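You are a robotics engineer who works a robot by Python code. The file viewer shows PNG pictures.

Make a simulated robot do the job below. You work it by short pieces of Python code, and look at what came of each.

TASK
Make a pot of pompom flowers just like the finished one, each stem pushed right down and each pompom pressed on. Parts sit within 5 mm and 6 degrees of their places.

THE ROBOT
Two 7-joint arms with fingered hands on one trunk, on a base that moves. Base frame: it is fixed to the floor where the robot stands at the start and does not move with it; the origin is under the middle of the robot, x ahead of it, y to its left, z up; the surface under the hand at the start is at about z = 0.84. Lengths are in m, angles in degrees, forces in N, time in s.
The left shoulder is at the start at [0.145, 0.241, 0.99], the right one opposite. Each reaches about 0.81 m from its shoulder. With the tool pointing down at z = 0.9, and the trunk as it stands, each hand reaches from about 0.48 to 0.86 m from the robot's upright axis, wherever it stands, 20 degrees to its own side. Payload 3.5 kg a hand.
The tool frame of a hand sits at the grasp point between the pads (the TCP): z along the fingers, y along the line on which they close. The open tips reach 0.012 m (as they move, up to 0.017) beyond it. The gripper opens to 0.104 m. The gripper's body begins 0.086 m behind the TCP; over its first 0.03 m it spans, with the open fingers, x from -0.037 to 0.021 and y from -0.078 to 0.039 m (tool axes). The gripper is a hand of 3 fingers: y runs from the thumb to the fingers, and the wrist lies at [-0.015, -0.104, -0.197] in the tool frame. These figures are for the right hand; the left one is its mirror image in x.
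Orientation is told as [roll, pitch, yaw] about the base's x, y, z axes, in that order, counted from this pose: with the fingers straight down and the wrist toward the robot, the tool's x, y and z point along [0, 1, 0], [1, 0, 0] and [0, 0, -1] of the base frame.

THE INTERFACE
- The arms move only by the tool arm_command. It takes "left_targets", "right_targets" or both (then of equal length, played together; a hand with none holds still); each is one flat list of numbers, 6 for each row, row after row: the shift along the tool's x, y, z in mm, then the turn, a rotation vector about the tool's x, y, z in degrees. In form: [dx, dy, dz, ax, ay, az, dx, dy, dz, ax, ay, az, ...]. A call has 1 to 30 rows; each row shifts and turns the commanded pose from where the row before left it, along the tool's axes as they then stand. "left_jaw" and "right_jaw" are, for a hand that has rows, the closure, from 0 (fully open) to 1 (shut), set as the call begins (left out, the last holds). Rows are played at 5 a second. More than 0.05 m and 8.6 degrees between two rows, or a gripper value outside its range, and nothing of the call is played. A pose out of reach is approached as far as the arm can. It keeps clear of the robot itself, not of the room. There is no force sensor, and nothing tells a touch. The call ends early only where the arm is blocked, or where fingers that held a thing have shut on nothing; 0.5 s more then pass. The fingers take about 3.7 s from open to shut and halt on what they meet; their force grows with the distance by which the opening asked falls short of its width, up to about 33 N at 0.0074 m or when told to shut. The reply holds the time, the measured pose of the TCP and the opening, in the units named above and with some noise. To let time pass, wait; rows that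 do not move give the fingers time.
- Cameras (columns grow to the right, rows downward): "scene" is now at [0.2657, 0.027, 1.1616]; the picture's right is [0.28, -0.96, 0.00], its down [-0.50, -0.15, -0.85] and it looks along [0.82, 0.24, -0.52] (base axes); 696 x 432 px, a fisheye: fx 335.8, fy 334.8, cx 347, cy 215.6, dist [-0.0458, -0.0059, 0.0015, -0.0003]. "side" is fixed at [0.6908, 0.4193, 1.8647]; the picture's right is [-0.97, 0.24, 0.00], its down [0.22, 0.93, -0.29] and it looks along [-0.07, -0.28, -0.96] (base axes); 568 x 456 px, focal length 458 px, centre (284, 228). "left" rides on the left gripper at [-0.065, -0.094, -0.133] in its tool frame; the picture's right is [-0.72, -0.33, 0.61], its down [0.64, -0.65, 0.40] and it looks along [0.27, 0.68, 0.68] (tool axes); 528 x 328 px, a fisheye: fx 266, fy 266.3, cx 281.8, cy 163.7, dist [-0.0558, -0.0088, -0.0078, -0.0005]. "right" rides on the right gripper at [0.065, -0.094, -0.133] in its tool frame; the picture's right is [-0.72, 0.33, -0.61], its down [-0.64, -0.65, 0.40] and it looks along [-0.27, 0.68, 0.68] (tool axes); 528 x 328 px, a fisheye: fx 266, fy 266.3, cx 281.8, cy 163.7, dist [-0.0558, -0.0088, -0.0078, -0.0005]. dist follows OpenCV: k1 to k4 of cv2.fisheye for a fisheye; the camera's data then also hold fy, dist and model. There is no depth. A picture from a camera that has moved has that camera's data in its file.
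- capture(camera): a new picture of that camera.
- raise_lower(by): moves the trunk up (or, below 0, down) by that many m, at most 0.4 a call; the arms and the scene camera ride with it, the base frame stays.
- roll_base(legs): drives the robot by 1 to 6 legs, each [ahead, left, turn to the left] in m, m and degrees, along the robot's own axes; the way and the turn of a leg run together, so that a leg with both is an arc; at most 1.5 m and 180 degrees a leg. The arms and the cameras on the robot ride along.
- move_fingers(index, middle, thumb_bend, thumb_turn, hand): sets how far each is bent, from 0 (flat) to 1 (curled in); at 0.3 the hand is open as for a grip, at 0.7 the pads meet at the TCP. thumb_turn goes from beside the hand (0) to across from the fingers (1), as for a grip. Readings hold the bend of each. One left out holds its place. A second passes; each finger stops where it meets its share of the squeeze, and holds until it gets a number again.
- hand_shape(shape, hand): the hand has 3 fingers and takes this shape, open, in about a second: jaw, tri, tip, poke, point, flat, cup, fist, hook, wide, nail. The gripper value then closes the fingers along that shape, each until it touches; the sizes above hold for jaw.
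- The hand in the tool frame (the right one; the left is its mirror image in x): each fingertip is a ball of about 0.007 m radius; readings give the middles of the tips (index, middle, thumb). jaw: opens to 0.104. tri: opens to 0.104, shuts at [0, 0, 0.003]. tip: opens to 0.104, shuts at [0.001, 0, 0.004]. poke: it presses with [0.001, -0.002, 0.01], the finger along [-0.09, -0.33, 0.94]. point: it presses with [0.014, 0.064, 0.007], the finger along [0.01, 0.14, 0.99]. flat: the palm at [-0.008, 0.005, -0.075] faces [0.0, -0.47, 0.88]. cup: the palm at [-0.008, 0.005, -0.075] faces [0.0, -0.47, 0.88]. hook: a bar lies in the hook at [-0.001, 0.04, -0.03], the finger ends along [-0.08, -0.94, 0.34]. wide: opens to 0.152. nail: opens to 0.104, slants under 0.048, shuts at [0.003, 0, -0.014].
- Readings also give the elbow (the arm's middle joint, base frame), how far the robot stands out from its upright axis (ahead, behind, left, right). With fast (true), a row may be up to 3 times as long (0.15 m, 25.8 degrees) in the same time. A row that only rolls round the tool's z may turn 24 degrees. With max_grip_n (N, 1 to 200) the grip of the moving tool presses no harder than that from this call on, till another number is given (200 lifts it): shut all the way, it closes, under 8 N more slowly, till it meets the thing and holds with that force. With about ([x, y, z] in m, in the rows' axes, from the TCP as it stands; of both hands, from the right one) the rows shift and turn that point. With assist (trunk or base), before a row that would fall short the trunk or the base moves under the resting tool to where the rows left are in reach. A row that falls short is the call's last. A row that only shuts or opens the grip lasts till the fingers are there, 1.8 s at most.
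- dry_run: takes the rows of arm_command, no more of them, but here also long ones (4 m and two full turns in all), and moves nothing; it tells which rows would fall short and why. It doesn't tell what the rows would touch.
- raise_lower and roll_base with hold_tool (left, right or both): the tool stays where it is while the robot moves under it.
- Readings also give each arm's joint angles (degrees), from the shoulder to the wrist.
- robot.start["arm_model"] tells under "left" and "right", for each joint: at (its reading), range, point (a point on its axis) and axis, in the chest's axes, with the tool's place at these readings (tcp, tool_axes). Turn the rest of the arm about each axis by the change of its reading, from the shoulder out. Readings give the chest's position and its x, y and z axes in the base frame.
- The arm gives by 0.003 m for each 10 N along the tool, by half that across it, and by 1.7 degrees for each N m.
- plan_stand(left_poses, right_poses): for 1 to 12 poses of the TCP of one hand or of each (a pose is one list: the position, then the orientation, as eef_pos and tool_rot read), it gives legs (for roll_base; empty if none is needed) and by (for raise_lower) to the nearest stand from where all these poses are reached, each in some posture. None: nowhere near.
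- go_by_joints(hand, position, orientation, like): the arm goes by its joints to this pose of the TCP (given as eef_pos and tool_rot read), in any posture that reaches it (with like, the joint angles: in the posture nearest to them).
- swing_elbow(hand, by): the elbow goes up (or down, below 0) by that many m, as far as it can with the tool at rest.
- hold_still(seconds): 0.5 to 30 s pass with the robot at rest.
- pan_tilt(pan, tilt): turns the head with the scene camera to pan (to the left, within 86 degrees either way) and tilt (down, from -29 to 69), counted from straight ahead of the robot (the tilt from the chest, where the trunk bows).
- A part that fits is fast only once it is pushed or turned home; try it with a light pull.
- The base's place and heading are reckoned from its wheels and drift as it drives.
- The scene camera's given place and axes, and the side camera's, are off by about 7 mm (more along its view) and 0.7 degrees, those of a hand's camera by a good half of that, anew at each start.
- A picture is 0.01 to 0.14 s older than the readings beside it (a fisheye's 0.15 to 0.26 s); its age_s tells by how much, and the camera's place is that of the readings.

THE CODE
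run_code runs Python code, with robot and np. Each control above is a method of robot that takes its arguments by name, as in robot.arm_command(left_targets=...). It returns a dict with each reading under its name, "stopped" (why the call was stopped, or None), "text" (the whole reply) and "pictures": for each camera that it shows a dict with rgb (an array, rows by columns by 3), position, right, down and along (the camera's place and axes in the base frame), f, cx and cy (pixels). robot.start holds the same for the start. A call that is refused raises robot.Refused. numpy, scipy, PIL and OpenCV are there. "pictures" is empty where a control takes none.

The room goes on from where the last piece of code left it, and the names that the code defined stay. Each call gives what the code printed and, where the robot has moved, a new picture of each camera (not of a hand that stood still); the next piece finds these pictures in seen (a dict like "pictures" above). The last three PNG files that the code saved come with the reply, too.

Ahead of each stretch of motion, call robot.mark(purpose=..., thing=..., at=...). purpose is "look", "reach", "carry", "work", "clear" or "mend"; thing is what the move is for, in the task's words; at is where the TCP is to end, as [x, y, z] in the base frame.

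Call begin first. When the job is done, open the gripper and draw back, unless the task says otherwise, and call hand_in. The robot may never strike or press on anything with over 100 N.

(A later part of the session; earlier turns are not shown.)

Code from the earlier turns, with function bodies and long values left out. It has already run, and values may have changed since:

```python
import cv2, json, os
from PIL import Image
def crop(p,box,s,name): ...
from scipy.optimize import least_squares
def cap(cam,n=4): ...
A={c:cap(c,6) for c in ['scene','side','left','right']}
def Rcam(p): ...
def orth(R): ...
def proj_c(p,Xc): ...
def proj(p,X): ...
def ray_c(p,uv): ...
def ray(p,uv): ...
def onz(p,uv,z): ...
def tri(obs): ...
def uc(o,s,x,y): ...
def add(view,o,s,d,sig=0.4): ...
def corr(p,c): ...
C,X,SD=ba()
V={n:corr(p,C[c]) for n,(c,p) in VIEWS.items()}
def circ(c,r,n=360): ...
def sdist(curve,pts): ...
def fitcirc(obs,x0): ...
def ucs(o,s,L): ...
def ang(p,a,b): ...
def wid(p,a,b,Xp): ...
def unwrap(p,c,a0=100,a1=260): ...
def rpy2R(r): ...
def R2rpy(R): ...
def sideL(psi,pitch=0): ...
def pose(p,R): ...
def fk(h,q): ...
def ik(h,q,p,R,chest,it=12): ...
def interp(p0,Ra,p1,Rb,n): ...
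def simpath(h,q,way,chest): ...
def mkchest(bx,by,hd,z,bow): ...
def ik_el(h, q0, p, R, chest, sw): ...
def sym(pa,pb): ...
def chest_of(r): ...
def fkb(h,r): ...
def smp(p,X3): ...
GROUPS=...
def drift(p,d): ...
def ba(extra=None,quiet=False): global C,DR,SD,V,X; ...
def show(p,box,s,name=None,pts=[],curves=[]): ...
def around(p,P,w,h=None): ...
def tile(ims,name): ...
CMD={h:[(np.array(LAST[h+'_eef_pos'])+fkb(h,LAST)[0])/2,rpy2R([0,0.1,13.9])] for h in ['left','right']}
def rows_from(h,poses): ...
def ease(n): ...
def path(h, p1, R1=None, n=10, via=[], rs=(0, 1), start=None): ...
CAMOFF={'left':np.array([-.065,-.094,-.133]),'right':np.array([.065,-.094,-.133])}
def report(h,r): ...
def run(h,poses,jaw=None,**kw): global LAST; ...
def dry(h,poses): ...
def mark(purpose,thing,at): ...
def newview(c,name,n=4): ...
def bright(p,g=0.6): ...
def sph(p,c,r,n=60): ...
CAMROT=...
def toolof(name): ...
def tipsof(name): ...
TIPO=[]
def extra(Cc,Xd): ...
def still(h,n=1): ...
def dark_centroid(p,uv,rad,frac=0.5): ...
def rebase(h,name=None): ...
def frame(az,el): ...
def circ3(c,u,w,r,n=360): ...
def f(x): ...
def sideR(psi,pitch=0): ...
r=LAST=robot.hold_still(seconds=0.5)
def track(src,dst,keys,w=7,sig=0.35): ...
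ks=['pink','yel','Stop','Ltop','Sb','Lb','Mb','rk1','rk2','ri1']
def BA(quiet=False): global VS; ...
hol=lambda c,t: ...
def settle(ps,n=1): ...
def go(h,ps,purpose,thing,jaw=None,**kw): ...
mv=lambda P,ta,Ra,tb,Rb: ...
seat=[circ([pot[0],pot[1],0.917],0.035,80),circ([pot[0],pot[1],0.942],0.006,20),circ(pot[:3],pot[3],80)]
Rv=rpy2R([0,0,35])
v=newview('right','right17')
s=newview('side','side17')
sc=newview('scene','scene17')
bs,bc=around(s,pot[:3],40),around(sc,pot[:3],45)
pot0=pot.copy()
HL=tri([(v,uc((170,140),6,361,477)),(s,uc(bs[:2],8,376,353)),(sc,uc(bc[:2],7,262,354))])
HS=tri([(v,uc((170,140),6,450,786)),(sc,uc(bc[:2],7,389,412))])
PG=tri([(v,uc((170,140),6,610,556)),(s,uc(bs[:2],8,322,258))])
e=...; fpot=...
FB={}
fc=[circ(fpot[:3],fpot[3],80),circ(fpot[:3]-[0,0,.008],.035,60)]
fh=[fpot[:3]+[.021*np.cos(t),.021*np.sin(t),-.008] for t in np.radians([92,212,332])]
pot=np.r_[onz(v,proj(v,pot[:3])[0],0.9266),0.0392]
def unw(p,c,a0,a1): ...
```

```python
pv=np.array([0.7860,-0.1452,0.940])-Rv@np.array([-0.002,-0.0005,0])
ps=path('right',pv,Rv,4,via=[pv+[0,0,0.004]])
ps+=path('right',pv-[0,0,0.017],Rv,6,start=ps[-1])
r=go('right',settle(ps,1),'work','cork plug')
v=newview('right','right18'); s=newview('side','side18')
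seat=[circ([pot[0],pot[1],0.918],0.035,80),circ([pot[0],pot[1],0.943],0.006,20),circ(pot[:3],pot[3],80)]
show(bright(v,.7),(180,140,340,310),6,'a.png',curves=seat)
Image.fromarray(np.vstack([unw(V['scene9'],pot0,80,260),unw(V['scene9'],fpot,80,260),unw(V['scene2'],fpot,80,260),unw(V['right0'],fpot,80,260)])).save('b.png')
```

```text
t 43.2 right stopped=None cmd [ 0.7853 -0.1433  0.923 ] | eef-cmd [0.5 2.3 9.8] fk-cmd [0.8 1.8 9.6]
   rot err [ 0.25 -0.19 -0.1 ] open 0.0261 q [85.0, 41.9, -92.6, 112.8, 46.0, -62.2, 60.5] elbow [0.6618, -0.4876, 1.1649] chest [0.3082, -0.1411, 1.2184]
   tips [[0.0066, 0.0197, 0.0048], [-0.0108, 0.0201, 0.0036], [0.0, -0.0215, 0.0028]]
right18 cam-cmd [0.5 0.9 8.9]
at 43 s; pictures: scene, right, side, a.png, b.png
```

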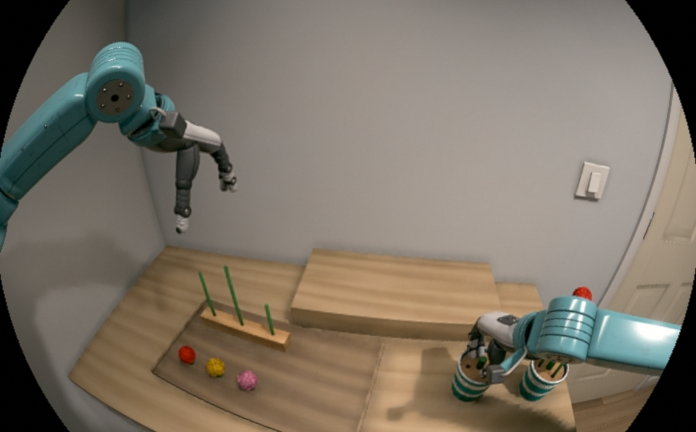

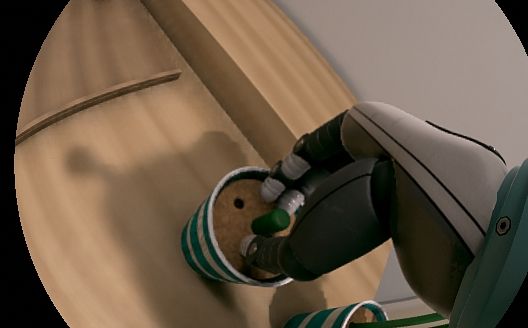

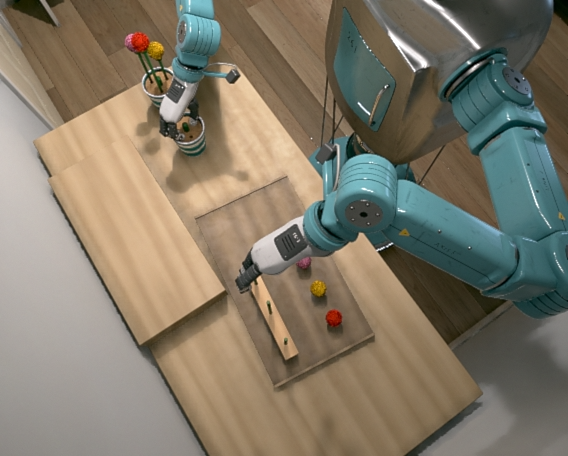

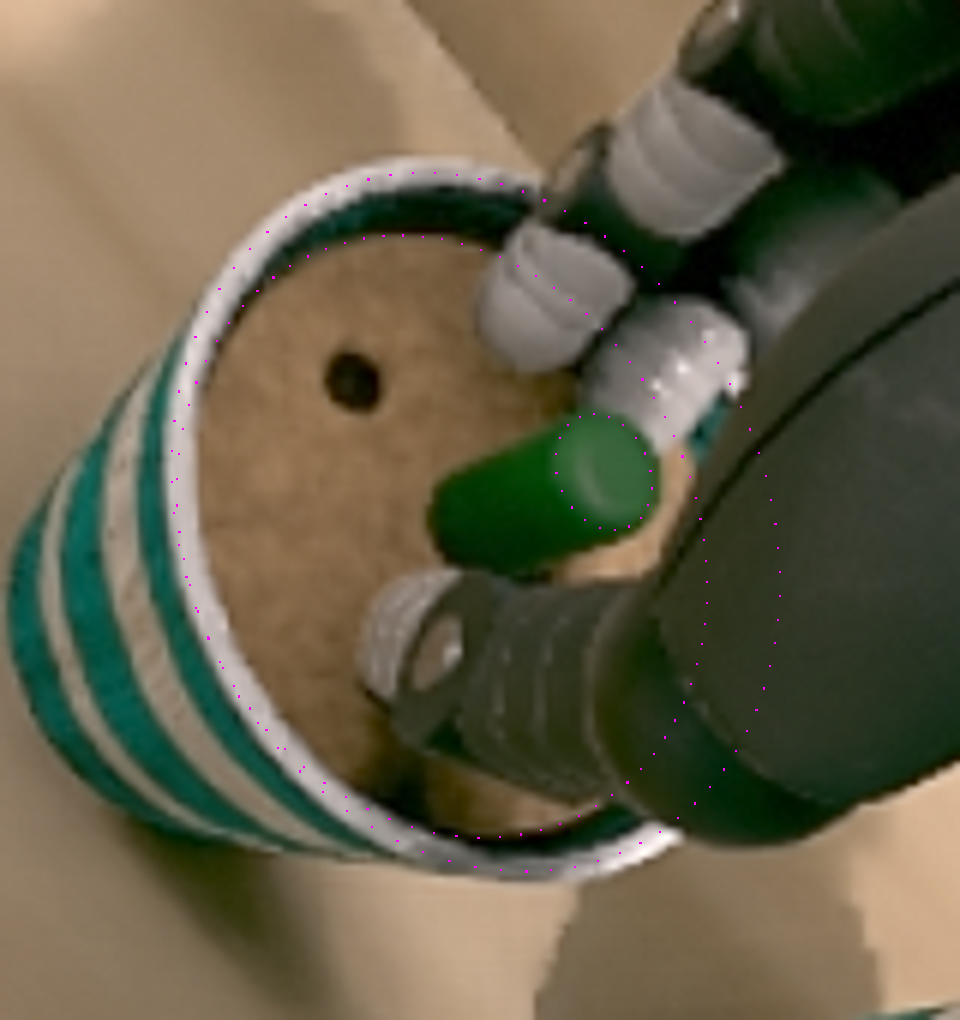

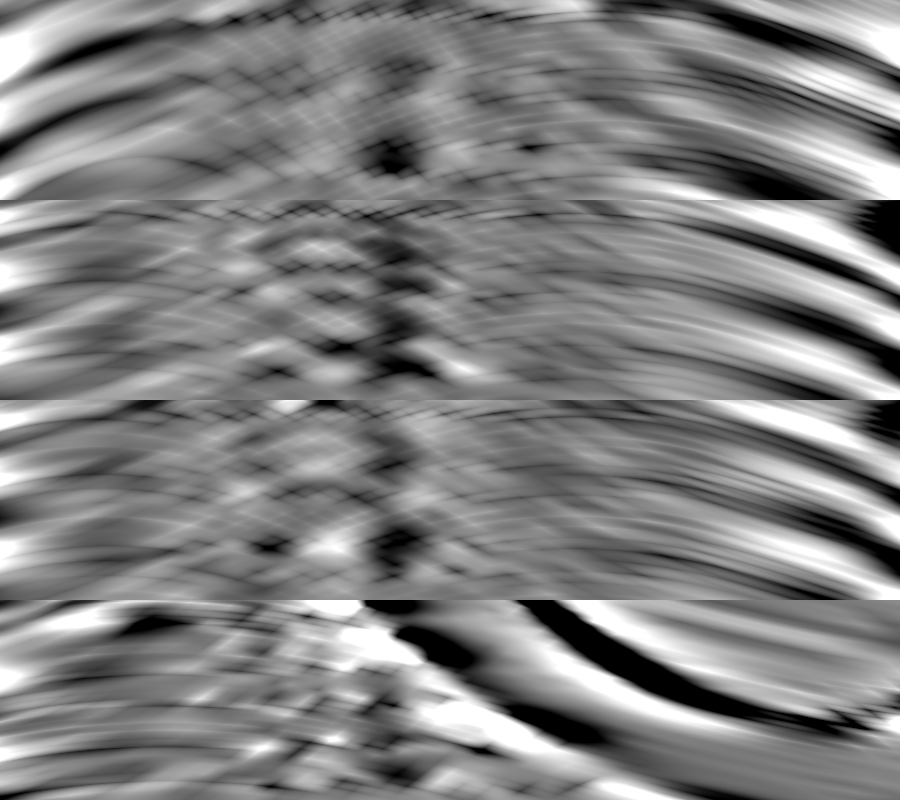

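```python
def camat(h,p,R):
    q=dict(A[h]); q['position']=p+R@CAMOFF[h]; q['right'],q['down'],q['along']=(R@CAMROT[h]).T; return corr(q,C[h])
HA={'L':107,'S':227,'M':347}; HP={k:np.array([pot[0]+.021*np.cos(np.radians(t)),pot[1]+.021*np.sin(np.radians(t)),0.918]) for k,t in HA.items()}
ln=lambda a_,b_,n=40:np.linspace(a_,b_,n)
ims=[]
for yaw,d,lat,z in [(55,0.15,0.0,0.965),(50,0.15,0.015,0.965)]:
    Ro=rpy2R([0,0,yaw]); po=np.array([pot[0],pot[1],z])-Ro@np.array([lat+0.013,d,0]); q=camat('right',po,Ro); q['rgb']=v['rgb']
    print(po.round(3),q['position'].round(3),(Ro.T@(fpot[:3]-po)).round(3))
    ims.append(show(q,(200,0,470,230),3,curves=[circ(pot[:3],pot[3],50)]+[ln(HP[k],HP[k]+[0,0,h]) for k,h in zip('SML',(.085,.12,.155))]+[sph(q,HP['L']+[0,0,.19],.017,30)]))
tile(ims,'a.png')
```

```text
[ 0.71  -0.276  0.965] [ 0.611 -0.313  1.095] [-0.1    0.065  0.038]
[ 0.71  -0.278  0.965] [ 0.608 -0.307  1.095] [-0.092  0.075  0.038]
at 43 s; pictures: a.png
```

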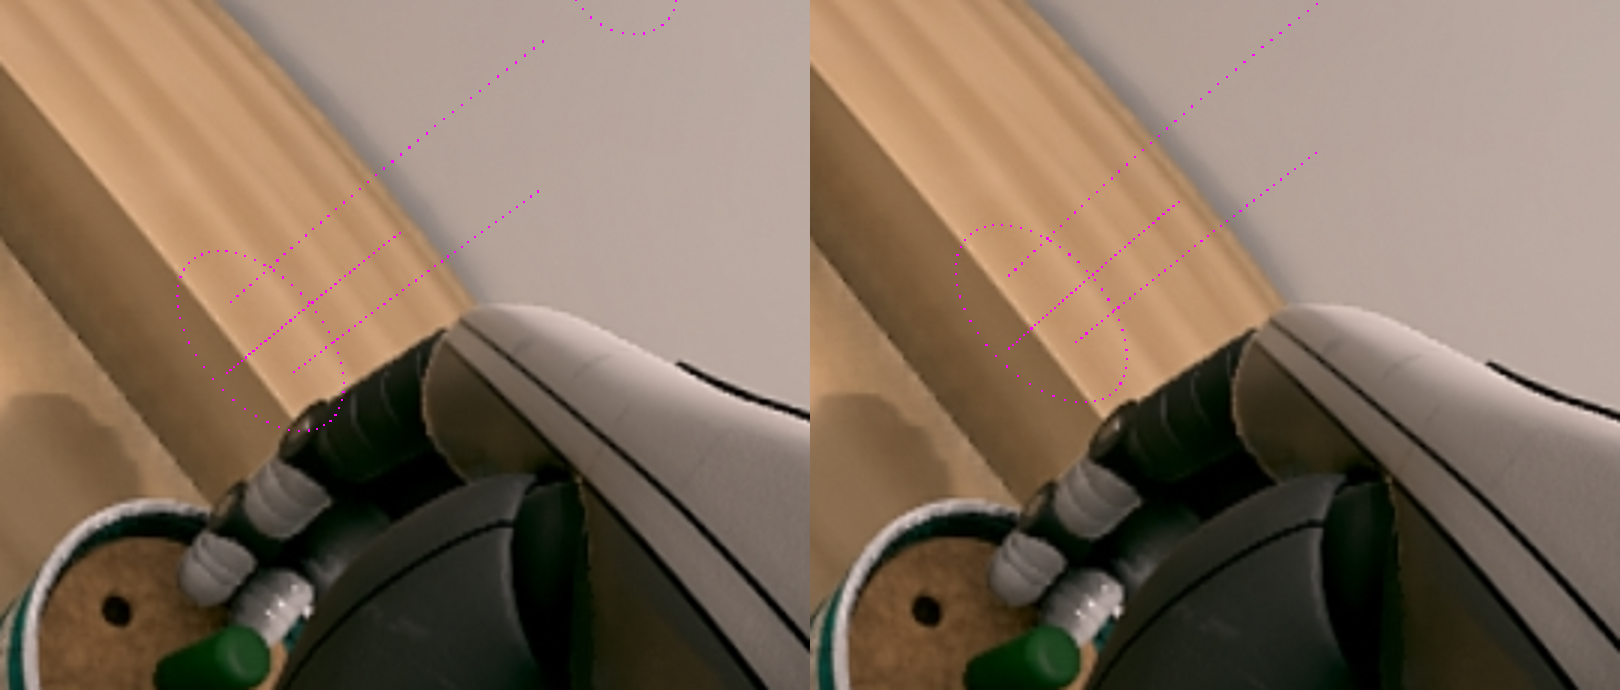

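```python
Ro=rpy2R([0,0,56]); po=np.array([0.708,-0.277,0.970]); p0=CMD['right'][0]
ps=path('right',po,Ro,14,via=[p0+[0,0,0.05],p0+[0,0,0.07],p0+[-0.01,-0.005,0.08]],rs=(0.25,1))
print(np.array([p-p0 for p,_ in ps]).round(3))
r=go('right',settle(ps),'clear','cork plug')
v=newview('right','right19',6); s=newview('side','side19'); sc=newview('scene','scene19')
bv,bs,bc=around(v,pot[:3],45),around(s,pot[:3],25),around(sc,pot[:3],30); print(bv,bs,bc)
show(bright(v,.8),bv,10,'a.png',pts=list(HP.values()),curves=seat[1:])
tile([show(s,bs,12,pts=list(HP.values()),curves=seat[1:]),show(bright(sc,.8),bc,10,pts=list(HP.values()),curves=seat[1:])],'b.png')
```

```text
[[-0.    -0.     0.006]
 [-0.    -0.     0.015]
 [-0.    -0.     0.028]
 [-0.001 -0.001  0.045]
 [-0.006 -0.008  0.061]
 [-0.017 -0.025  0.066]
 [-0.028 -0.043  0.066]
 [-0.038 -0.061  0.063]
 [-0.048 -0.079  0.06 ]
 [-0.057 -0.095  0.056]
 [-0.064 -0.109  0.053]
 [-0.07  -0.12   0.05 ]
 [-0.075 -0.129  0.048]
 [-0.077 -0.134  0.047]]
t 46.5 right stopped=None cmd [ 0.708 -0.277  0.97 ] | eef-cmd [-0.8 -0.3  1.2] fk-cmd [-1.2  0.6 -0.4]
   rot err [-0.03  0.14 -0.2 ] open 0.0253 q [88.3, 76.8, -91.5, 134.4, 69.1, -49.2, 21.2] elbow [0.5485, -0.624, 1.2001] chest [0.3093, -0.141, 1.2158]
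   tips [[0.0066, 0.0197, 0.0048], [-0.0108, 0.0201, 0.0036], [0.0003, -0.0212, 0.0031]]
right19 cam-cmd [-1.1  0.4  1.4]
[243, 71, 333, 161] [162, 102, 212, 152] [451, 335, 511, 395]
at 47 s; pictures: scene, right, side, a.png, b.png
```

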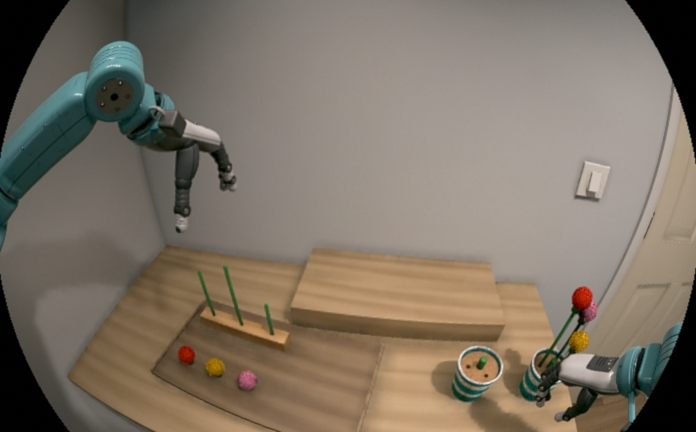

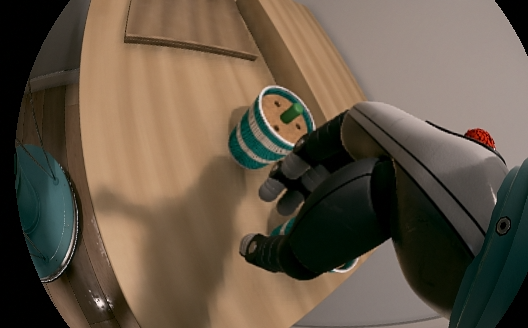

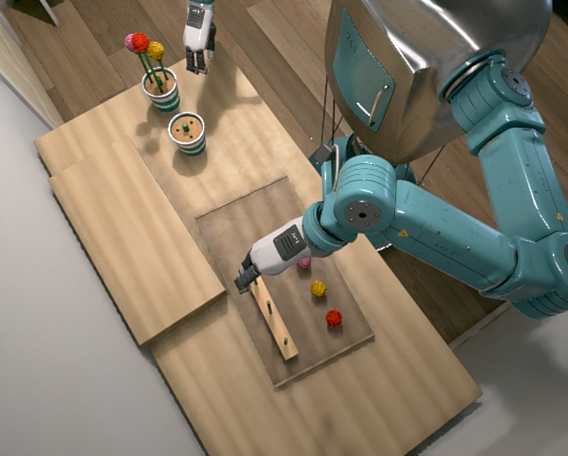

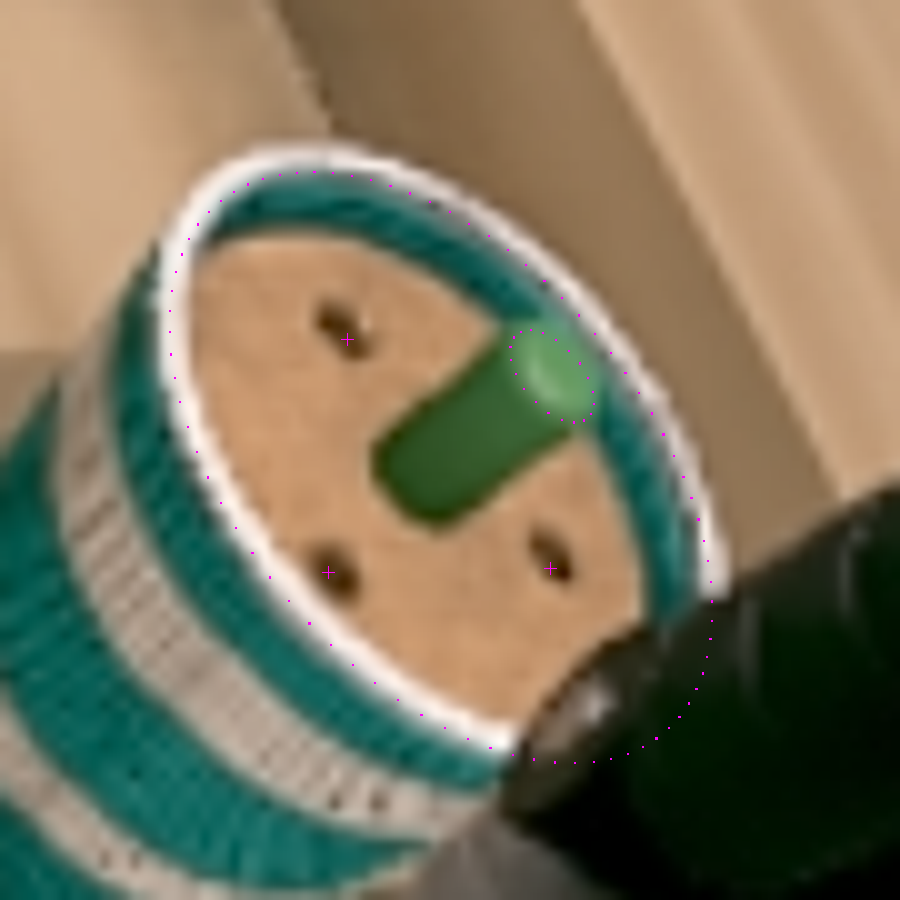

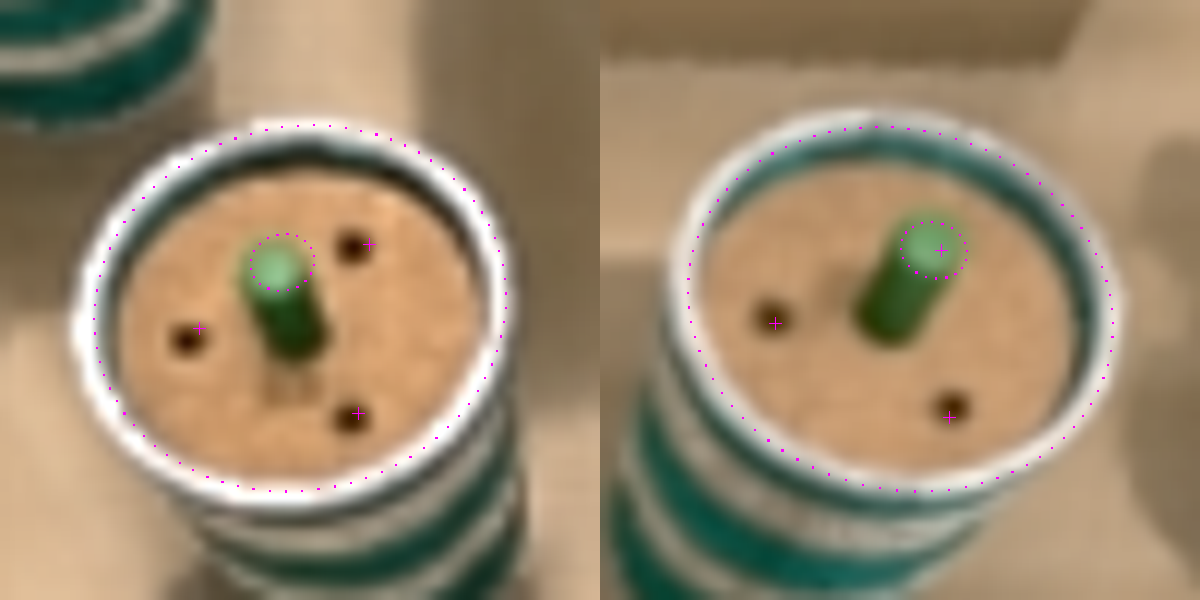

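```python
add('right19',bv[:2],10,dict(HL=(342,330),HS=(335,572),HM=(551,555),peg2=(556,371)),0.3)
add('side19',bs[:2],12,dict(HL=(350,419),HS=(352,247),HM=(188,340),peg2=(274,268)),0.25)
add('scene19',bc[:2],10,dict(HL=(172,317),HS=(351,408),peg2=(332,241)),0.25)
track('scene2','scene19',ks+['red','Mtop','rk3'],11)
add('right19',(0,0),1,dict(tr1=(125.5,37)),1.2)
GROUPS.append((['HL','HS','HM'],.0003))
def extra(Cc,Xd): return np.concatenate([(proj(corr(p,Cc[c]),T)[0]-uv)/s for c,p,T,uv,s in TIPO]+[[(Xd['HL'][2]-0.9205)/.0015]])
BA()
for k in ['HL','HS','HM','peg2','pink','yel','red','Sb','Stop','Mb','Mtop','Lb','Ltop','t1']: print(k,X[k].round(4),(SD[k]*1e3).round(1))
ch=chest_of(LAST); ql0=np.array(LAST['left_joint angles'])
wayL=[('M pre',[.62,.36,1.03],sideL(5)),('M pick',[.67,.37,.975],sideL(5)),('M put',[.806,-.15,1.05],sideL(-45)),('M seat',[.806,-.15,1.015],sideL(-45)),('S pick',[.704,.233,.948],sideL(20)),('S put',[.77,-.16,.99],sideL(-35)),('L pick',[.686,.30,.975],sideL(5)),('L put',[.779,-.125,1.02],sideL(-45))]
for nm,p,R in wayL:
    for sw in (-55,-30):
        q,e,pts,mg=ik_el('left',[10,30,-10,110,130,50,0],p,R,ch,sw); print('%-7s'%nm,sw,q.round(0),'%.3f'%e,pts[3].round(2),pts[5].round(2),'margin %.0f'%mg)
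print('cartesian from here'); simpath('left',ql0,wayL[:2],ch)
qt=ik_el('left',[10,30,-10,110,130,50,0],wayL[0][1],wayL[0][2],ch,-40)[0]
for t in np.linspace(0,1,11):
    p,R,pts,_=fk('left',ql0+(qt-ql0)*t); print((ch[0]+ch[1]@p).round(3),(ch[0]+ch[1]@pts[3]).round(3),(ch[0]+ch[1]@pts[5]).round(3))
simpath('left',qt,wayL[1:],ch);
```

```text
pink 0.91 [-0.625  0.375]; yel 0.9 [-0.75   0.125]; Stop 1.0 [-0.5  0.5]; Ltop 1.0 [-0.875  0.5  ]; Sb 1.0 [-0.75  0.  ]; Lb 1.0 [-0.875  0.   ]; Mb 1.0 [-0.5   0.25]; rk1 1.0 [-1.125  0.625]; rk2 1.0 [-0.75   0.375]; ri1 1.0 [-0.875  0.5  ]; red 0.96 [-0.75   0.125]; Mtop 1.0 [-0.75   0.375]; rk3 0.99 [-0.5    0.375]; 
rms 0.53 drift [-0.1 -0.1 -0.9]
scene [ 2.4 -5.3  8.4] [ 0.23  0.98 -0.16] sd [1.2 0.8 0.8] [0.11 0.14 0.08]
side [1.9 2.2 1.8] [ 0.14 -0.01 -0.42] sd [2.4 2.5 2.6] [0.15 0.14 0.15]
left [ 0.3 -0.6 -0.3] [-0.01  0.09  0.01] sd [1.3 1.1 1.3] [0.15 0.15 0.12]
right [ 4.4 -0.3  7.2] [-0.19  0.11  0.12] sd [0.6 0.7 1.2] [0.15 0.13 0.11]
  outlier rk1 scene0 [-0.9 -0.3]
  outlier ri3 right0 [0.5 1.9]
HL [ 0.779  -0.1249  0.9194] [1.1 0.9 1.1]
HS [ 0.7721 -0.1611  0.9193] [1.1 0.8 1.1]
HM [ 0.8065 -0.1486  0.9193] [1.2 0.9 1.1]
peg2 [ 0.7858 -0.1452  0.9444] [1.2 0.8 1.1]
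pink [0.5943 0.2058 0.8744] [1.1 1.2 1.4]
yel [0.5777 0.2744 0.8744] [1.1 1.4 1.4]
red [0.5611 0.3428 0.8744] [1.2 1.6 1.4]
Sb [0.7061 0.2335 0.8777] [1.2 1.3 1.4]
Stop [0.7061 0.2331 0.9615] [1.2 1.2 1.1]
Mb [0.6733 0.3705 0.8778] [1.4 1.6 1.4]
Mtop [0.6732 0.3697 0.9963] [1.3 1.6 1.1]
Lb [0.6896 0.3018 0.8779] [1.3 1.4 1.4]
Ltop [0.6897 0.3013 1.0317] [1.2 1.3 1. ]
t1 [ 0.6674 -0.44    0.8367] [2.  2.4 1.9]
M pre   -55 [-16.  23.  11. 131. 141.  40. -31.] 0.000 [0.16 0.2  0.95] [0.43 0.24 1.01] margin 13
M pre   -30 [-18.  44.   0. 131. 134.  56.  -8.] 0.000 [0.16 0.29 1.01] [0.43 0.24 1.01] margin 13
M pick  -55 [ -7.  25.   2. 114. 127.  38. -15.] 0.000 [0.21 0.21 0.94] [0.48 0.25 0.96] margin 30
M pick  -30 [ -4.  45. -15. 114. 127.  55.   2.] 0.000 [0.21 0.29 0.99] [0.48 0.25 0.96] margin 30
M put   -55 [ 39.   5. -65. 102. 139.  53. -25.] 0.000 [0.44 0.14 0.96] [ 0.59 -0.08  1.03] margin 25
M put   -30 [ 57.  10. -84. 102. 144.  66.  -6.] 0.000 [0.49 0.18 1.02] [ 0.59 -0.08  1.03] margin 20
M seat  -55 [ 37.   5. -66.  97. 132.  50. -18.] 0.000 [0.43 0.14 0.96] [ 0.59 -0.08  1.  ] margin 28
M seat  -30 [ 55.  10. -86.  97. 139.  64.  -1.] 0.000 [0.48 0.17 1.01] [ 0.59 -0.08  1.  ] margin 25
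S pick  -55 [ 18.  24. -46. 105. 114.  91.  -4.] 0.000 [0.32 0.21 0.94] [0.55 0.07 0.93] margin 24
S pick  -30 [ 36.  34. -72. 105. 131. 108.   7.] 0.000 [0.37 0.27 0.99] [0.55 0.07 0.93] margin 7
S put   -55 [ 36.   2. -77.  96. 123.  68. -11.] 0.000 [0.42 0.12 0.95] [ 0.55 -0.13  0.97] margin 25
S put   -30 [ 54.   3. -95.  96. 136.  83.   2.] 0.000 [0.49 0.14 1.  ] [ 0.55 -0.13  0.97] margin 26
L pick  -55 [ -3.  27. -15. 118. 120.  54. -11.] 0.000 [0.22 0.22 0.94] [0.5  0.18 0.96] margin 26
L pick  -30 [  8.  46. -36. 118. 126.  72.   2.] 0.000 [0.25 0.3  0.99] [0.5  0.18 0.96] margin 26
L put   -55 [ 34.  11. -65. 106. 134.  52. -21.] 0.000 [0.41 0.16 0.95] [ 0.57 -0.06  1.  ] margin 30
L put   -30 [ 53.  16. -86. 106. 139.  66.  -3.] 0.000 [0.47 0.2  1.01] [ 0.57 -0.06  1.  ] margin 25
cartesian from here
M pre    [  63.   83. -104.  131.  -39.  -88.  172.] err 0.203 elbow [0.25 0.4  1.17] wrist [0.43 0.24 1.02] zmin 1.17 wall 0.30 j6min 47
M pick   [ -6.  32.  -4. 114. -54. -44. 172.] err 0.188 elbow [0.2  0.24 0.96] wrist [0.48 0.25 0.96] zmin 0.96 wall 0.28 j6min 44
[0.662 0.267 1.178] [0.329 0.387 1.278] [0.557 0.257 1.376]
[0.684 0.183 1.15 ] [0.355 0.385 1.253] [0.576 0.237 1.339]
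[0.689 0.102 1.139] [0.375 0.382 1.219] [0.589 0.22  1.3  ]
[0.686 0.037 1.148] [0.386 0.375 1.178] [0.594 0.207 1.261]
[6.830e-01 1.000e-03 1.173e+00] [0.386 0.366 1.134] [0.592 0.199 1.222]
[ 6.880e-01 -1.000e-03  1.202e+00] [0.373 0.354 1.088] [0.584 0.196 1.184]
[0.701 0.034 1.22 ] [0.348 0.338 1.047] [0.57  0.198 1.146]
[0.715 0.099 1.213] [0.312 0.319 1.012] [0.548 0.205 1.108]
[0.715 0.185 1.174] [0.265 0.298 0.987] [0.518 0.215 1.073]
[0.687 0.276 1.109] [0.212 0.276 0.976] [0.48  0.226 1.04 ]
[0.62 0.36 1.03] [0.155 0.252 0.98 ] [0.433 0.239 1.015]
M pick   [ -7.  30.  -2. 114. 126.  42. -10.] err 0.000 elbow [0.2  0.23 0.95] wrist [0.48 0.25 0.96] zmin 0.95 wall 0.18 j6min 42
M put    [ 27.  -3. -51. 102. 137.  42. -41.] err 0.000 elbow [0.4  0.09 0.94] wrist [ 0.59 -0.08  1.03] zmin 0.92 wall 0.14 j6min 42
M seat   [ 23.  -3. -50.  97. 130.  37. -35.] err 0.000 elbow [0.38 0.08 0.93] wrist [ 0.59 -0.08  1.  ] zmin 0.93 wall -0.05 j6min 37
S pick   [  4.   4. -22. 105.  97.  66. -11.] err 0.000 elbow [0.28 0.11 0.91] wrist [0.55 0.07 0.93] zmin 0.91 wall 0.00 j6min 39
S put    [ 12.  -9. -52.  96. 107.  43. -25.] err 0.000 elbow [0.33 0.04 0.92] wrist [ 0.55 -0.13  0.97] zmin 0.91 wall 0.00 j6min 43
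L pick   [ -4.  24. -12. 118. 120.  50. -14.] err 0.000 elbow [0.22 0.2  0.93] wrist [0.5  0.18 0.96] zmin 0.91 wall 0.11 j6min 44
L put    [ 21.   3. -51. 106. 134.  39. -37.] err 0.000 elbow [0.36 0.11 0.92] wrist [ 0.57 -0.06  1.  ] zmin 0.92 wall 0.11 j6min 39
at 47 s; pictures: none, as the robot has not moved
```

```python
def swivel(h,q,ch):
    P=fk(h,q)[2]@ch[1].T; u=P[5]-P[1]; u/=np.linalg.norm(u)
    o=np.cross([0,0,1],u)*(1 if h=='left' else -1); o/=np.linalg.norm(o); up=np.array([0,0,1])-u[2]*u; up/=np.linalg.norm(up); e=P[3]-P[1]
    return np.degrees(np.arctan2(e@up,e@o))
def wristpath(h,q0,q1,ch,n,via=[],pw=1.0):
    pa,Ra,_,_=fk(h,q0); pb,Rb,_,_=fk(h,q1); pa=ch[0]+ch[1]@pa; pb=ch[0]+ch[1]@pb
    pp_=path(h,pb,ch[1]@Rb,n,via=via,start=(pa,ch[1]@Ra)); s0,s1=swivel(h,q0,ch),swivel(h,q1,ch); q=np.array(q0,float); out=[]; qs=[]
    for (p,_),t in zip(pp_,ease(n)):
        wq=q0[4:]+(q1[4:]-q0[4:])*t**pw
        x=least_squares(lambda x:np.r_[ch[0]+ch[1]@fk(h,np.r_[x,wq])[0]-p,1e-3*(swivel(h,np.r_[x,wq],ch)-(s0+(s1-s0)*t))],q[:4]).x
        q=np.r_[x,wq]; t_,R_,_,_=fk(h,q); out.append((ch[0]+ch[1]@t_,ch[1]@R_)); qs.append(q)
    return out,np.array(qs)
def follow(h,q,ps,ch,sub=4):
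    t,Rt,_,_=fk(h,q); p=ch[0]+ch[1]@t; R=ch[1]@Rt; out=[]
    for p1,R1 in ps:
        for a_,b_ in interp(p,R,p1,R1,sub): q,e,pts=ik(h,q,a_,b_,ch)
        out.append(np.r_[q,e*1e3,pts[3]*100]); p,R=p1,R1
    return np.array(out)
np.set_printoptions(suppress=True,linewidth=200)
l=newview('left','left19'); rebase('left','left19')
Rm=sideL(0); pre=np.array([0.635,0.370,1.0])
qt=ik_el('left',[10,30,-10,110,130,50,0],pre,Rm,ch,-25)[0]; print(qt.round(0),swivel('left',ql0,ch))
for via in ([[0.70,0.22,1.17],[0.64,0.33,1.10]],[[0.72,0.15,1.17],[0.64,0.30,1.10]]):
    ps,qs=wristpath('left',ql0,qt,ch,28,via=via)
    rw=np.array(rows_from('left',ps)).reshape(-1,6); print('max turn',np.linalg.norm(rw[:,3:],axis=1).max(),'sum',np.linalg.norm(rw[:,3:],axis=1).sum())
    print(np.c_[qs,follow('left',ql0,ps,ch),np.array([p for p,_ in ps])*100][1::2].round(0)); dry('left',ps)
```

```text
left19 cam-cmd [-2.7  0.6  1.1]
rebased [[0.6605 0.2685 1.1791]
 [0.6618 0.2674 1.1781]
 [0.6605 0.2681 1.1802]] [-0.06  0.01 13.85]
[-17.  47.  -1. 123. 130.  47.   1.] -7.013202051006654
max turn 8.101159065354008 sum 131.61730121090915
[[ 123.   69.  -90.  114.   84.  -80.   45.  123.   69.  -89.  114.   84.  -80.   45.    0.   32.   39.  127.   67.   26.  118.]
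 [ 120.   71.  -88.  114.   86.  -74.   43.  121.   71.  -89.  114.   86.  -74.   43.    0.   32.   39.  126.   67.   26.  117.]
 [ 114.   75.  -85.  114.   89.  -66.   41.  117.   76.  -89.  114.   90.  -65.   41.    0.   30.   40.  125.   67.   26.  116.]
 [  94.   82.  -70.  114.   93.  -56.   37.  113.   82.  -90.  114.   95.  -53.   37.    0.   26.   40.  123.   67.   27.  114.]
 [  17.   84.    2.  115.   97.  -44.   33.  108.   90.  -93.  115.  102.  -37.   31.    0.   23.   40.  122.   67.   28.  113.]
 [ -17.   75.   30.  116.  102.  -31.   29.  104.   96. -101.  116.  119.  -19.   17.    0.   19.   39.  121.   66.   30.  111.]
 [ -23.   66.   30.  117.  106.  -18.   24.  133.  104. -137.  117.  157.   -7.  -19.    0.   17.   38.  117.   65.   31.  110.]
 [ -25.   57.   25.  119.  111.   -5.   20.  151.  119. -147.  119.  162.   -2.  -29.   69.   15.   35.  109.   65.   32.  108.]
 [ -25.   52.   19.  120.  116.    8.   15.  156.  134. -147.  122.  160.    4.  -32.  109.   14.   30.  103.   64.   34.  106.]
 [ -24.   49.   13.  121.  120.   19.   11.  159.  146. -147.  124.  164.    9.  -43.  125.   14.   25.   99.   64.   35.  104.]
 [ -22.   47.    8.  122.  123.   29.    8.  161.  147. -147.  126.  154.   16.  -36.  160.   15.   25.   98.   64.   36.  103.]
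 [ -20.   47.    4.  122.  126.   37.    5.  159.  147. -147.  129.  139.   26.  -21.  198.   14.   25.   99.   64.   36.  102.]
 [ -19.   46.    1.  123.  128.   43.    3.  158.  147. -147.  131.  135.   33.  -19.  227.   14.   25.   99.   64.   37.  101.]
 [ -17.   47.   -1.  123.  130.   47.    1.  158.  147. -147.  132.  133.   37.  -18.  245.   13.   25.   99.   64.   37.  100.]]
left hand would fall short: row 26 (row 26: the arm would meet the robot's body; short by 0.005 m and 2.0 degrees; another posture of the arm reaches the last pose; with assist the robot looks for a place from which the rows are in reach)
left fingertips at the last pose, as now bent (base frame): [[0.639, 0.428, 1.007], [0.64, 0.429, 0.99], [0.638, 0.311, 1.001]]
max turn 8.513914830491366 sum 138.30815909078132
[[ 123.   69.  -89.  114.   84.  -80.   45.  123.   69.  -89.  114.   84.  -80.   45.    0.   32.   39.  127.   67.   26.  118.]
 [ 121.   71.  -88.  115.   86.  -74.   43.  121.   71.  -88.  115.   86.  -74.   43.    0.   32.   39.  127.   67.   25.  118.]
 [ 115.   73.  -84.  115.   89.  -66.   41.  118.   73.  -88.  115.   90.  -65.   41.    0.   31.   39.  126.   68.   23.  117.]
 [  99.   77.  -73.  116.   93.  -56.   37.  113.   77.  -89.  116.   95.  -52.   37.    0.   29.   40.  124.   68.   22.  116.]
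 [  52.   82.  -32.  117.   97.  -44.   33.  106.   85.  -91.  117.  102.  -37.   31.    0.   25.   40.  122.   68.   24.  114.]
 [  -2.   77.   15.  118.  102.  -31.   29.  100.   92.  -97.  118.  120.  -18.   17.    0.   21.   39.  121.   67.   26.  112.]
 [ -18.   67.   24.  119.  106.  -18.   24.  138.  101. -142.  119.  164.   -7.  -27.    0.   18.   38.  117.   66.   28.  110.]
 [ -23.   58.   21.  121.  111.   -5.   20.  152.  119. -147.  122.  164.   -2.  -32.   92.   15.   35.  109.   65.   30.  108.]
 [ -24.   52.   17.  122.  116.    8.   15.  156.  134. -147.  124.  162.    4.  -34.  121.   14.   30.  103.   65.   31.  106.]
 [ -24.   49.   12.  123.  120.   19.   11.  159.  146. -147.  125.  164.    9.  -43.  134.   14.   25.   99.   64.   33.  105.]
 [ -22.   47.    7.  123.  123.   29.    8.  161.  147. -147.  128.  154.   16.  -36.  164.   14.   25.   98.   64.   35.  103.]
 [ -21.   47.    4.  123.  126.   37.    5.  159.  147. -147.  129.  139.   26.  -21.  200.   14.   25.   99.   64.   36.  102.]
 [ -19.   46.    1.  123.  128.   43.    3.  158.  147. -147.  131.  135.   33.  -19.  228.   14.   25.   99.   64.   37.  101.]
 [ -17.   47.   -1.  123.  130.   47.    1.  158.  147. -147.  132.  133.   37.  -18.  245.   13.   25.   99.   64.   37.  100.]]
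left hand would fall short: row 26 (row 26: the arm would meet the robot's body; short by 0.005 m and 2.0 degrees; another posture of the arm reaches the last pose; with assist the robot looks for a place from which the rows are in reach)
left fingertips at the last pose, as now bent (base frame): [[0.639, 0.428, 1.006], [0.64, 0.429, 0.989], [0.638, 0.311, 1.0]]
at 47 s; pictures: scene, side
```

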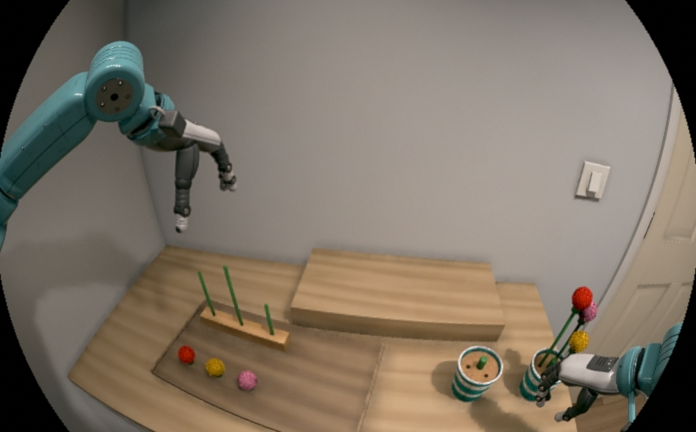

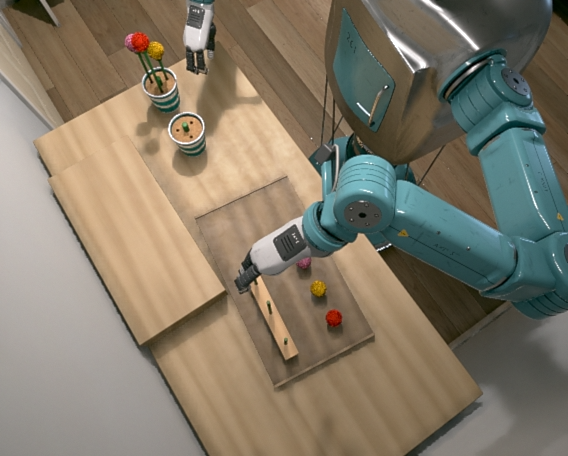

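```python
Rm=sideL(-5); GS=np.array([0,0,0.0035])
gS=np.array([X['Stop'][0],X['Stop'][1],0.948])-Rm@GS; pre=gS-Rm[:,2]*0.025+[0,0,0.025]
for sw in (-25,-35):
    qt=ik_el('left',[10,30,-10,110,130,50,0],pre,Rm,ch,sw)[0]; print(qt.round(0))
    ps,qs=wristpath('left',ql0,qt,ch,29,via=[[0.70,0.15,1.17],[0.67,0.17,1.03]])
    rw=np.array(rows_from('left',ps)).reshape(-1,6); print('max turn',np.linalg.norm(rw[:,3:],axis=1).max(),'sum',np.linalg.norm(rw[:,3:],axis=1).sum())
    print(np.c_[qs,follow('left',ql0,ps,ch),np.array([p for p,_ in ps])*100][0::2].round(0)); dry('left',ps)
```

```text
[ 12.  50. -48. 123. 123.  73.   5.]
max turn 8.804615110302278 sum 146.0964647194562
[[124.  68. -90. 114.  83. -82.  46. 123.  68. -90. 114.  83. -82.  46.   0.  33.  39. 128.  66.  26. 118.]
 [123.  70. -90. 116.  85. -76.  45. 122.  70. -89. 116.  85. -76.  45.   0.  32.  39. 127.  67.  26. 118.]
 [120.  74. -88. 117.  87. -68.  43. 120.  74. -88. 117.  87. -68.  43.   0.  30.  40. 126.  67.  24. 117.]
 [110.  78. -81. 119.  90. -58.  40. 116.  78. -88. 119.  90. -56.  40.   0.  29.  40. 124.  67.  23. 117.]
 [ 80.  81. -57. 121.  93. -45.  37. 110.  82. -90. 121.  96. -40.  36.   0.  27.  40. 123.  68.  21. 116.]
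 [ 33.  79. -19. 122.  96. -32.  33. 103.  86. -94. 122. 106. -20.  28.   0.  25.  40. 122.  68.  19. 114.]
 [  9.  71.  -5. 123. 100. -17.  29.  32.  85. -36. 123. 164.  -4. -28.   1.  24.  40. 118.  68.  19. 111.]
 [ -1.  64.  -6. 124. 104.  -1.  25.  -1.  65.  -7. 124. 163.  -0. -33.   0.  22.  36. 108.  68.  18. 109.]
 [ -5.  58. -12. 125. 108.  14.  21.  -8.  46.  -3. 125. 159.   4. -36.   0.  20.  30. 100.  68.  19. 106.]
 [ -5.  55. -20. 126. 112.  28.  17. -11.  32.  -2. 126. 155.   8. -38.   0.  18.  24.  96.  68.  19. 104.]
 [ -2.  53. -28. 126. 115.  42.  14. -13.  21.  -1. 126. 150.  12. -41.   0.  18.  18.  94.  68.  20. 102.]
 [  1.  52. -35. 125. 118.  53.  11. -13.  12.  -0. 125. 145.  16. -43.   0.  18.  14.  93.  68.  21. 100.]
 [  6.  52. -41. 124. 121.  62.   8. -13.   5.   1. 124. 140.  18. -45.   0.  19.  10.  92.  68.  22.  99.]
 [  9.  51. -46. 123. 122.  69.   6. -12.  -1.   2. 123. 136.  19. -46.   0.  20.   8.  92.  68.  23.  98.]
 [ 12.  50. -48. 123. 123.  73.   5. -12.  -4.   3. 123. 132.  19. -47.   0.  21.   6.  92.  68.  24.  97.]]
every row is in reach
left fingertips at the last pose, as now bent (base frame): [[0.686, 0.293, 0.979], [0.687, 0.294, 0.962], [0.675, 0.177, 0.973]]
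[  3.  44. -37. 123. 121.  66.   0.]
max turn 8.77286896587761 sum 146.17104860971187
[[123.  68. -90. 114.  83. -82.  46. 123.  68. -90. 114.  83. -82.  46.   0.  33.  39. 128.  66.  26. 118.]
 [122.  70. -88. 115.  85. -77.  45. 122.  70. -89. 115.  85. -76.  45.   0.  32.  39. 127.  67.  26. 118.]
 [117.  74. -85. 117.  87. -69.  42. 120.  74. -88. 117.  87. -68.  42.   0.  30.  40. 126.  67.  24. 117.]
 [104.  77. -74. 119.  89. -59.  39. 116.  78. -88. 119.  91. -56.  39.   0.  29.  40. 124.  67.  23. 117.]
 [ 70.  80. -46. 120.  92. -47.  35. 110.  82. -90. 120.  96. -40.  35.   0.  27.  40. 123.  68.  21. 116.]
 [ 30.  76. -13. 122.  96. -34.  31. 102.  86. -94. 122. 108. -20.  25.   0.  25.  40. 122.  68.  19. 114.]
 [  8.  68.  -2. 123.  99. -20.  27.  27.  84. -31. 123. 164.  -5. -30.   0.  24.  40. 118.  68.  19. 111.]
 [ -2.  59.  -3. 124. 103.  -5.  22.  -1.  63.  -6. 124. 163.  -1. -35.   0.  22.  36. 107.  68.  18. 109.]
 [ -7.  52.  -8. 125. 107.   9.  18.  -8.  45.  -3. 125. 159.   2. -39.   0.  20.  30. 100.  68.  19. 106.]
 [ -8.  49. -15. 125. 110.  23.  13. -11.  30.  -1. 125. 155.   7. -41.   0.  18.  23.  96.  68.  19. 104.]
 [ -7.  47. -21. 125. 113.  36.   9. -13.  19.  -0. 125. 151.  10. -44.   0.  18.  18.  93.  68.  20. 102.]
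 [ -4.  46. -27. 125. 116.  46.   6. -13.  10.   1. 125. 146.  14. -46.   0.  19.  13.  92.  68.  21. 100.]
 [ -1.  45. -31. 124. 118.  55.   3. -13.   3.   2. 124. 141.  16. -48.   0.  19.  10.  92.  68.  22.  99.]
 [  1.  44. -35. 123. 120.  62.   1. -12.  -2.   3. 123. 138.  17. -50.   0.  20.   7.  92.  68.  23.  98.]
 [  3.  44. -37. 123. 121.  66.   0. -12.  -6.   4. 123. 135.  18. -50.   0.  21.   5.  92.  68.  24.  97.]]
every row is in reach
left fingertips at the last pose, as now bent (base frame): [[0.686, 0.293, 0.979], [0.687, 0.294, 0.962], [0.675, 0.177, 0.973]]
at 47 s; pictures: scene, side
```

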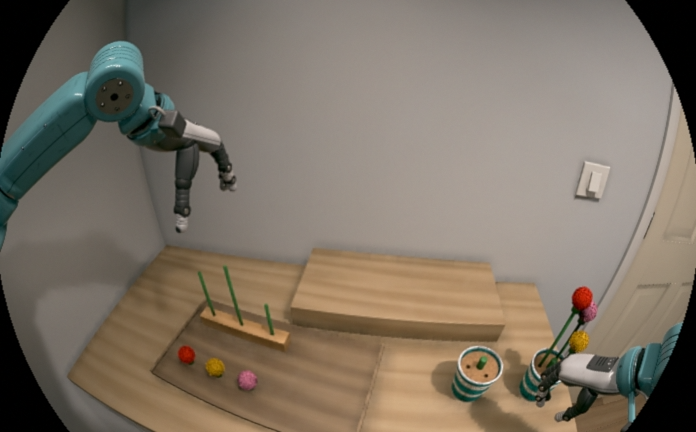

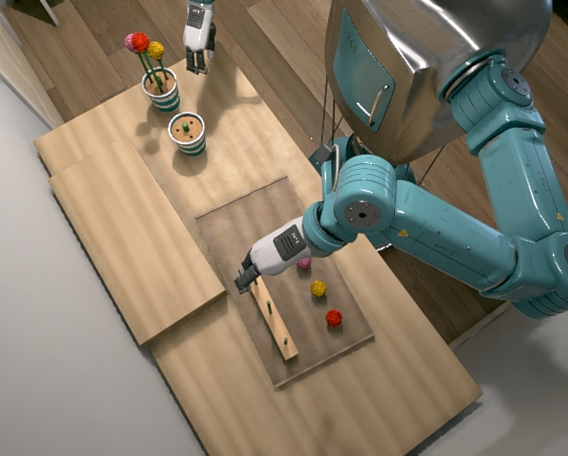

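```python
def jlin(h,q0,q1,ch):
    P=np.array([np.r_[ch[0]+ch[1]@fk(h,q0+(q1-q0)*t)[0],ch[0]+ch[1]@fk(h,q0+(q1-q0)*t)[2][3]] for t in np.linspace(0,1,11)])
    d=P[-1,:3]-P[0,:3]; t=np.clip((P[:,:3]-P[0,:3])@d/(d@d),0,1); print('dev',np.linalg.norm(P[:,:3]-P[0,:3]-t[:,None]*d,axis=1).max().round(3)); return P
for p_,psi_,sw in [([0.67,0.19,1.0],-15,-25),([0.67,0.16,1.02],-25,-20),([0.68,0.16,1.03],-35,-15)]:
    qt=ik_el('left',[30,40,-50,110,130,50,0],p_,sideL(psi_),ch,sw)[0]; print(qt.round(0)); print(jlin('left',ql0,qt,ch)[::2].round(3))
    simpath('left',qt,[('S pick',gS,Rm),('S put',[.77,-.16,1.03],sideL(-35)),('S seat',[.77,-.16,.99],sideL(-35)),('M pick',[.67,.37,.98],sideL(5)),('M put',[.806,-.15,1.05],sideL(-40)),('L pick',[.686,.30,1.0],sideL(0)),('L put',[.779,-.125,1.05],sideL(-40))],ch)
```

```text
[  9.  53. -47. 131. 124.  67.   1.]
dev 0.217
[[0.662 0.267 1.178 0.329 0.387 1.278]
 [0.694 0.13  1.115 0.359 0.387 1.229]
 [0.693 0.029 1.11  0.367 0.381 1.167]
 [0.701 0.012 1.128 0.35  0.368 1.103]
 [0.713 0.08  1.101 0.308 0.349 1.049]
 [0.67  0.19  1.    0.244 0.324 1.015]]
S pick   [ 12.  44. -46. 114. 121.  68.   6.] err 0.000 elbow [0.27 0.3  0.98] wrist [0.5  0.15 0.93] zmin 0.98 wall 0.22 j6min 67
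S put    [ 31.  -1. -68. 102. 123.  65. -23.] err 0.000 elbow [0.41 0.1  0.94] wrist [ 0.55 -0.13  1.01] zmin 0.93 wall 0.17 j6min 65
S seat   [ 29.  -0. -70.  96. 118.  62. -15.] err 0.000 elbow [0.4  0.1  0.94] wrist [ 0.55 -0.13  0.97] zmin 0.94 wall -0.05 j6min 62
M pick   [  8.  60. -36. 115. 132.  69.  15.] err 0.000 elbow [0.24 0.35 1.05] wrist [0.48 0.25 0.96] zmin 0.93 wall 0.24 j6min 64
M put    [ 39.   2. -66. 101. 134.  59. -23.] err 0.000 elbow [0.44 0.12 0.96] wrist [ 0.59 -0.1   1.03] zmin 0.95 wall 0.23 j6min 59
L pick   [ 11.  55. -39. 122. 132.  71.   5.] err 0.000 elbow [0.25 0.33 1.03] wrist [0.49 0.2  0.98] zmin 0.95 wall 0.23 j6min 62
L put    [ 36.   8. -66. 109. 135.  61. -25.] err 0.000 elbow [0.42 0.15 0.95] wrist [ 0.56 -0.08  1.03] zmin 0.95 wall 0.21 j6min 61
[ 11.  57. -47. 135. 128.  59.   1.]
dev 0.184
[[0.662 0.267 1.178 0.329 0.387 1.278]
 [0.686 0.134 1.113 0.354 0.388 1.229]
 [0.679 0.033 1.105 0.359 0.384 1.171]
 [0.682 0.008 1.123 0.342 0.374 1.113]
 [0.695 0.062 1.105 0.302 0.359 1.064]
 [0.67  0.16  1.02  0.244 0.339 1.033]]
S pick   [ 12.  43. -46. 114. 121.  68.   6.] err 0.000 elbow [0.26 0.29 0.98] wrist [0.5  0.15 0.93] zmin 0.98 wall 0.23 j6min 60
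S put    [ 31.  -1. -68. 102. 123.  64. -23.] err 0.000 elbow [0.41 0.1  0.94] wrist [ 0.55 -0.13  1.01] zmin 0.93 wall 0.17 j6min 64
S seat   [ 29.  -0. -69.  96. 118.  62. -15.] err 0.000 elbow [0.4  0.1  0.94] wrist [ 0.55 -0.13  0.97] zmin 0.94 wall -0.05 j6min 62
M pick   [  7.  60. -35. 115. 132.  69.  14.] err 0.000 elbow [0.23 0.35 1.05] wrist [0.48 0.25 0.96] zmin 0.93 wall 0.24 j6min 64
M put    [ 39.   2. -66. 101. 134.  59. -23.] err 0.000 elbow [0.44 0.12 0.96] wrist [ 0.59 -0.1   1.03] zmin 0.95 wall 0.23 j6min 59
L pick   [ 11.  54. -38. 122. 131.  71.   4.] err 0.000 elbow [0.25 0.33 1.03] wrist [0.49 0.2  0.98] zmin 0.95 wall 0.22 j6min 61
L put    [ 36.   8. -66. 109. 135.  61. -25.] err 0.000 elbow [0.42 0.15 0.95] wrist [ 0.56 -0.08  1.03] zmin 0.95 wall 0.21 j6min 61
[  7.  61. -37. 132. 131.  42.   5.]
dev 0.158
[[0.662 0.267 1.178 0.329 0.387 1.278]
 [0.681 0.145 1.114 0.35  0.389 1.228]
 [0.674 0.053 1.102 0.351 0.386 1.172]
 [0.678 0.026 1.114 0.33  0.378 1.118]
 [0.693 0.07  1.101 0.289 0.366 1.075]
 [0.68  0.16  1.03  0.233 0.35  1.051]]
S pick   [  7.  39. -38. 114. 119.  62.   3.] err 0.000 elbow [0.25 0.27 0.97] wrist [0.5  0.15 0.93] zmin 0.97 wall 0.24 j6min 44
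S put    [ 26.  -3. -64. 102. 121.  60. -26.] err 0.000 elbow [0.39 0.08 0.94] wrist [ 0.55 -0.13  1.01] zmin 0.92 wall 0.16 j6min 60
S seat   [ 25.  -2. -65.  96. 116.  58. -17.] err 0.000 elbow [0.38 0.09 0.93] wrist [ 0.55 -0.13  0.97] zmin 0.93 wall -0.05 j6min 58
M pick   [  2.  55. -26. 115. 130.  64.  10.] err 0.000 elbow [0.22 0.33 1.03] wrist [0.48 0.25 0.96] zmin 0.92 wall 0.23 j6min 59
M put    [ 35.   0. -62. 101. 133.  56. -27.] err 0.000 elbow [0.43 0.11 0.95] wrist [ 0.59 -0.1   1.03] zmin 0.94 wall 0.22 j6min 56
L pick   [  6.  50. -31. 122. 130.  67.   0.] err 0.000 elbow [0.24 0.32 1.01] wrist [0.49 0.2  0.98] zmin 0.94 wall 0.21 j6min 58
L put    [ 32.   6. -62. 109. 134.  58. -29.] err 0.000 elbow [0.41 0.14 0.95] wrist [ 0.56 -0.08  1.03] zmin 0.94 wall 0.20 j6min 58
at 47 s; pictures: none, as the robot has not moved
```

```python
p_=np.array([0.67,0.16,1.02]); R_=sideL(-25)
mark('reach','short stem',p_)
r=LAST=robot.go_by_joints(hand='left',position=p_.tolist(),orientation=[float(x) for x in R2rpy(R_)],like=[11,57,-47,135,128,59,1])
CMD['left']=[p_,R_]; report('left',r); print(r['text'][-300:])
```

```text
t 50.3 left stopped=None cmd [0.67 0.16 1.02] | eef-cmd [ 0.4  0.4 -0.2] fk-cmd [0.6 0.7 0.3]
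   rot err [-0.09  0.04 -0.2 ] open 0.1038 q [13.6, 58.3, -50.7, 134.2, 127.2, 60.4, 3.4] elbow [0.2483, 0.3447, 1.0401] chest [0.3098, -0.1403, 1.2179]
   tips [[-0.0058, 0.0581, 0.003], [0.0107, 0.0588, 0.0037], [0.0002, -0.0586, 0.0022]]
4, 1.1991]
trunk travel left (down, up): [-0.312, 0.443]
robot x, y, heading: [0.2677, -0.1519, 13.9]
stands out: [0.515, 0.24, 0.556, 0.591]
chest position: [0.3098, -0.1403, 1.2179]
chest axes: [[0.964, 0.2385, -0.1178], [-0.2401, 0.9707, 0.0], [0.1143, 0.0283, 0.993]]
head pan, tilt: [16.2, 31.5]
at 50 s; pictures: scene, left, side
```

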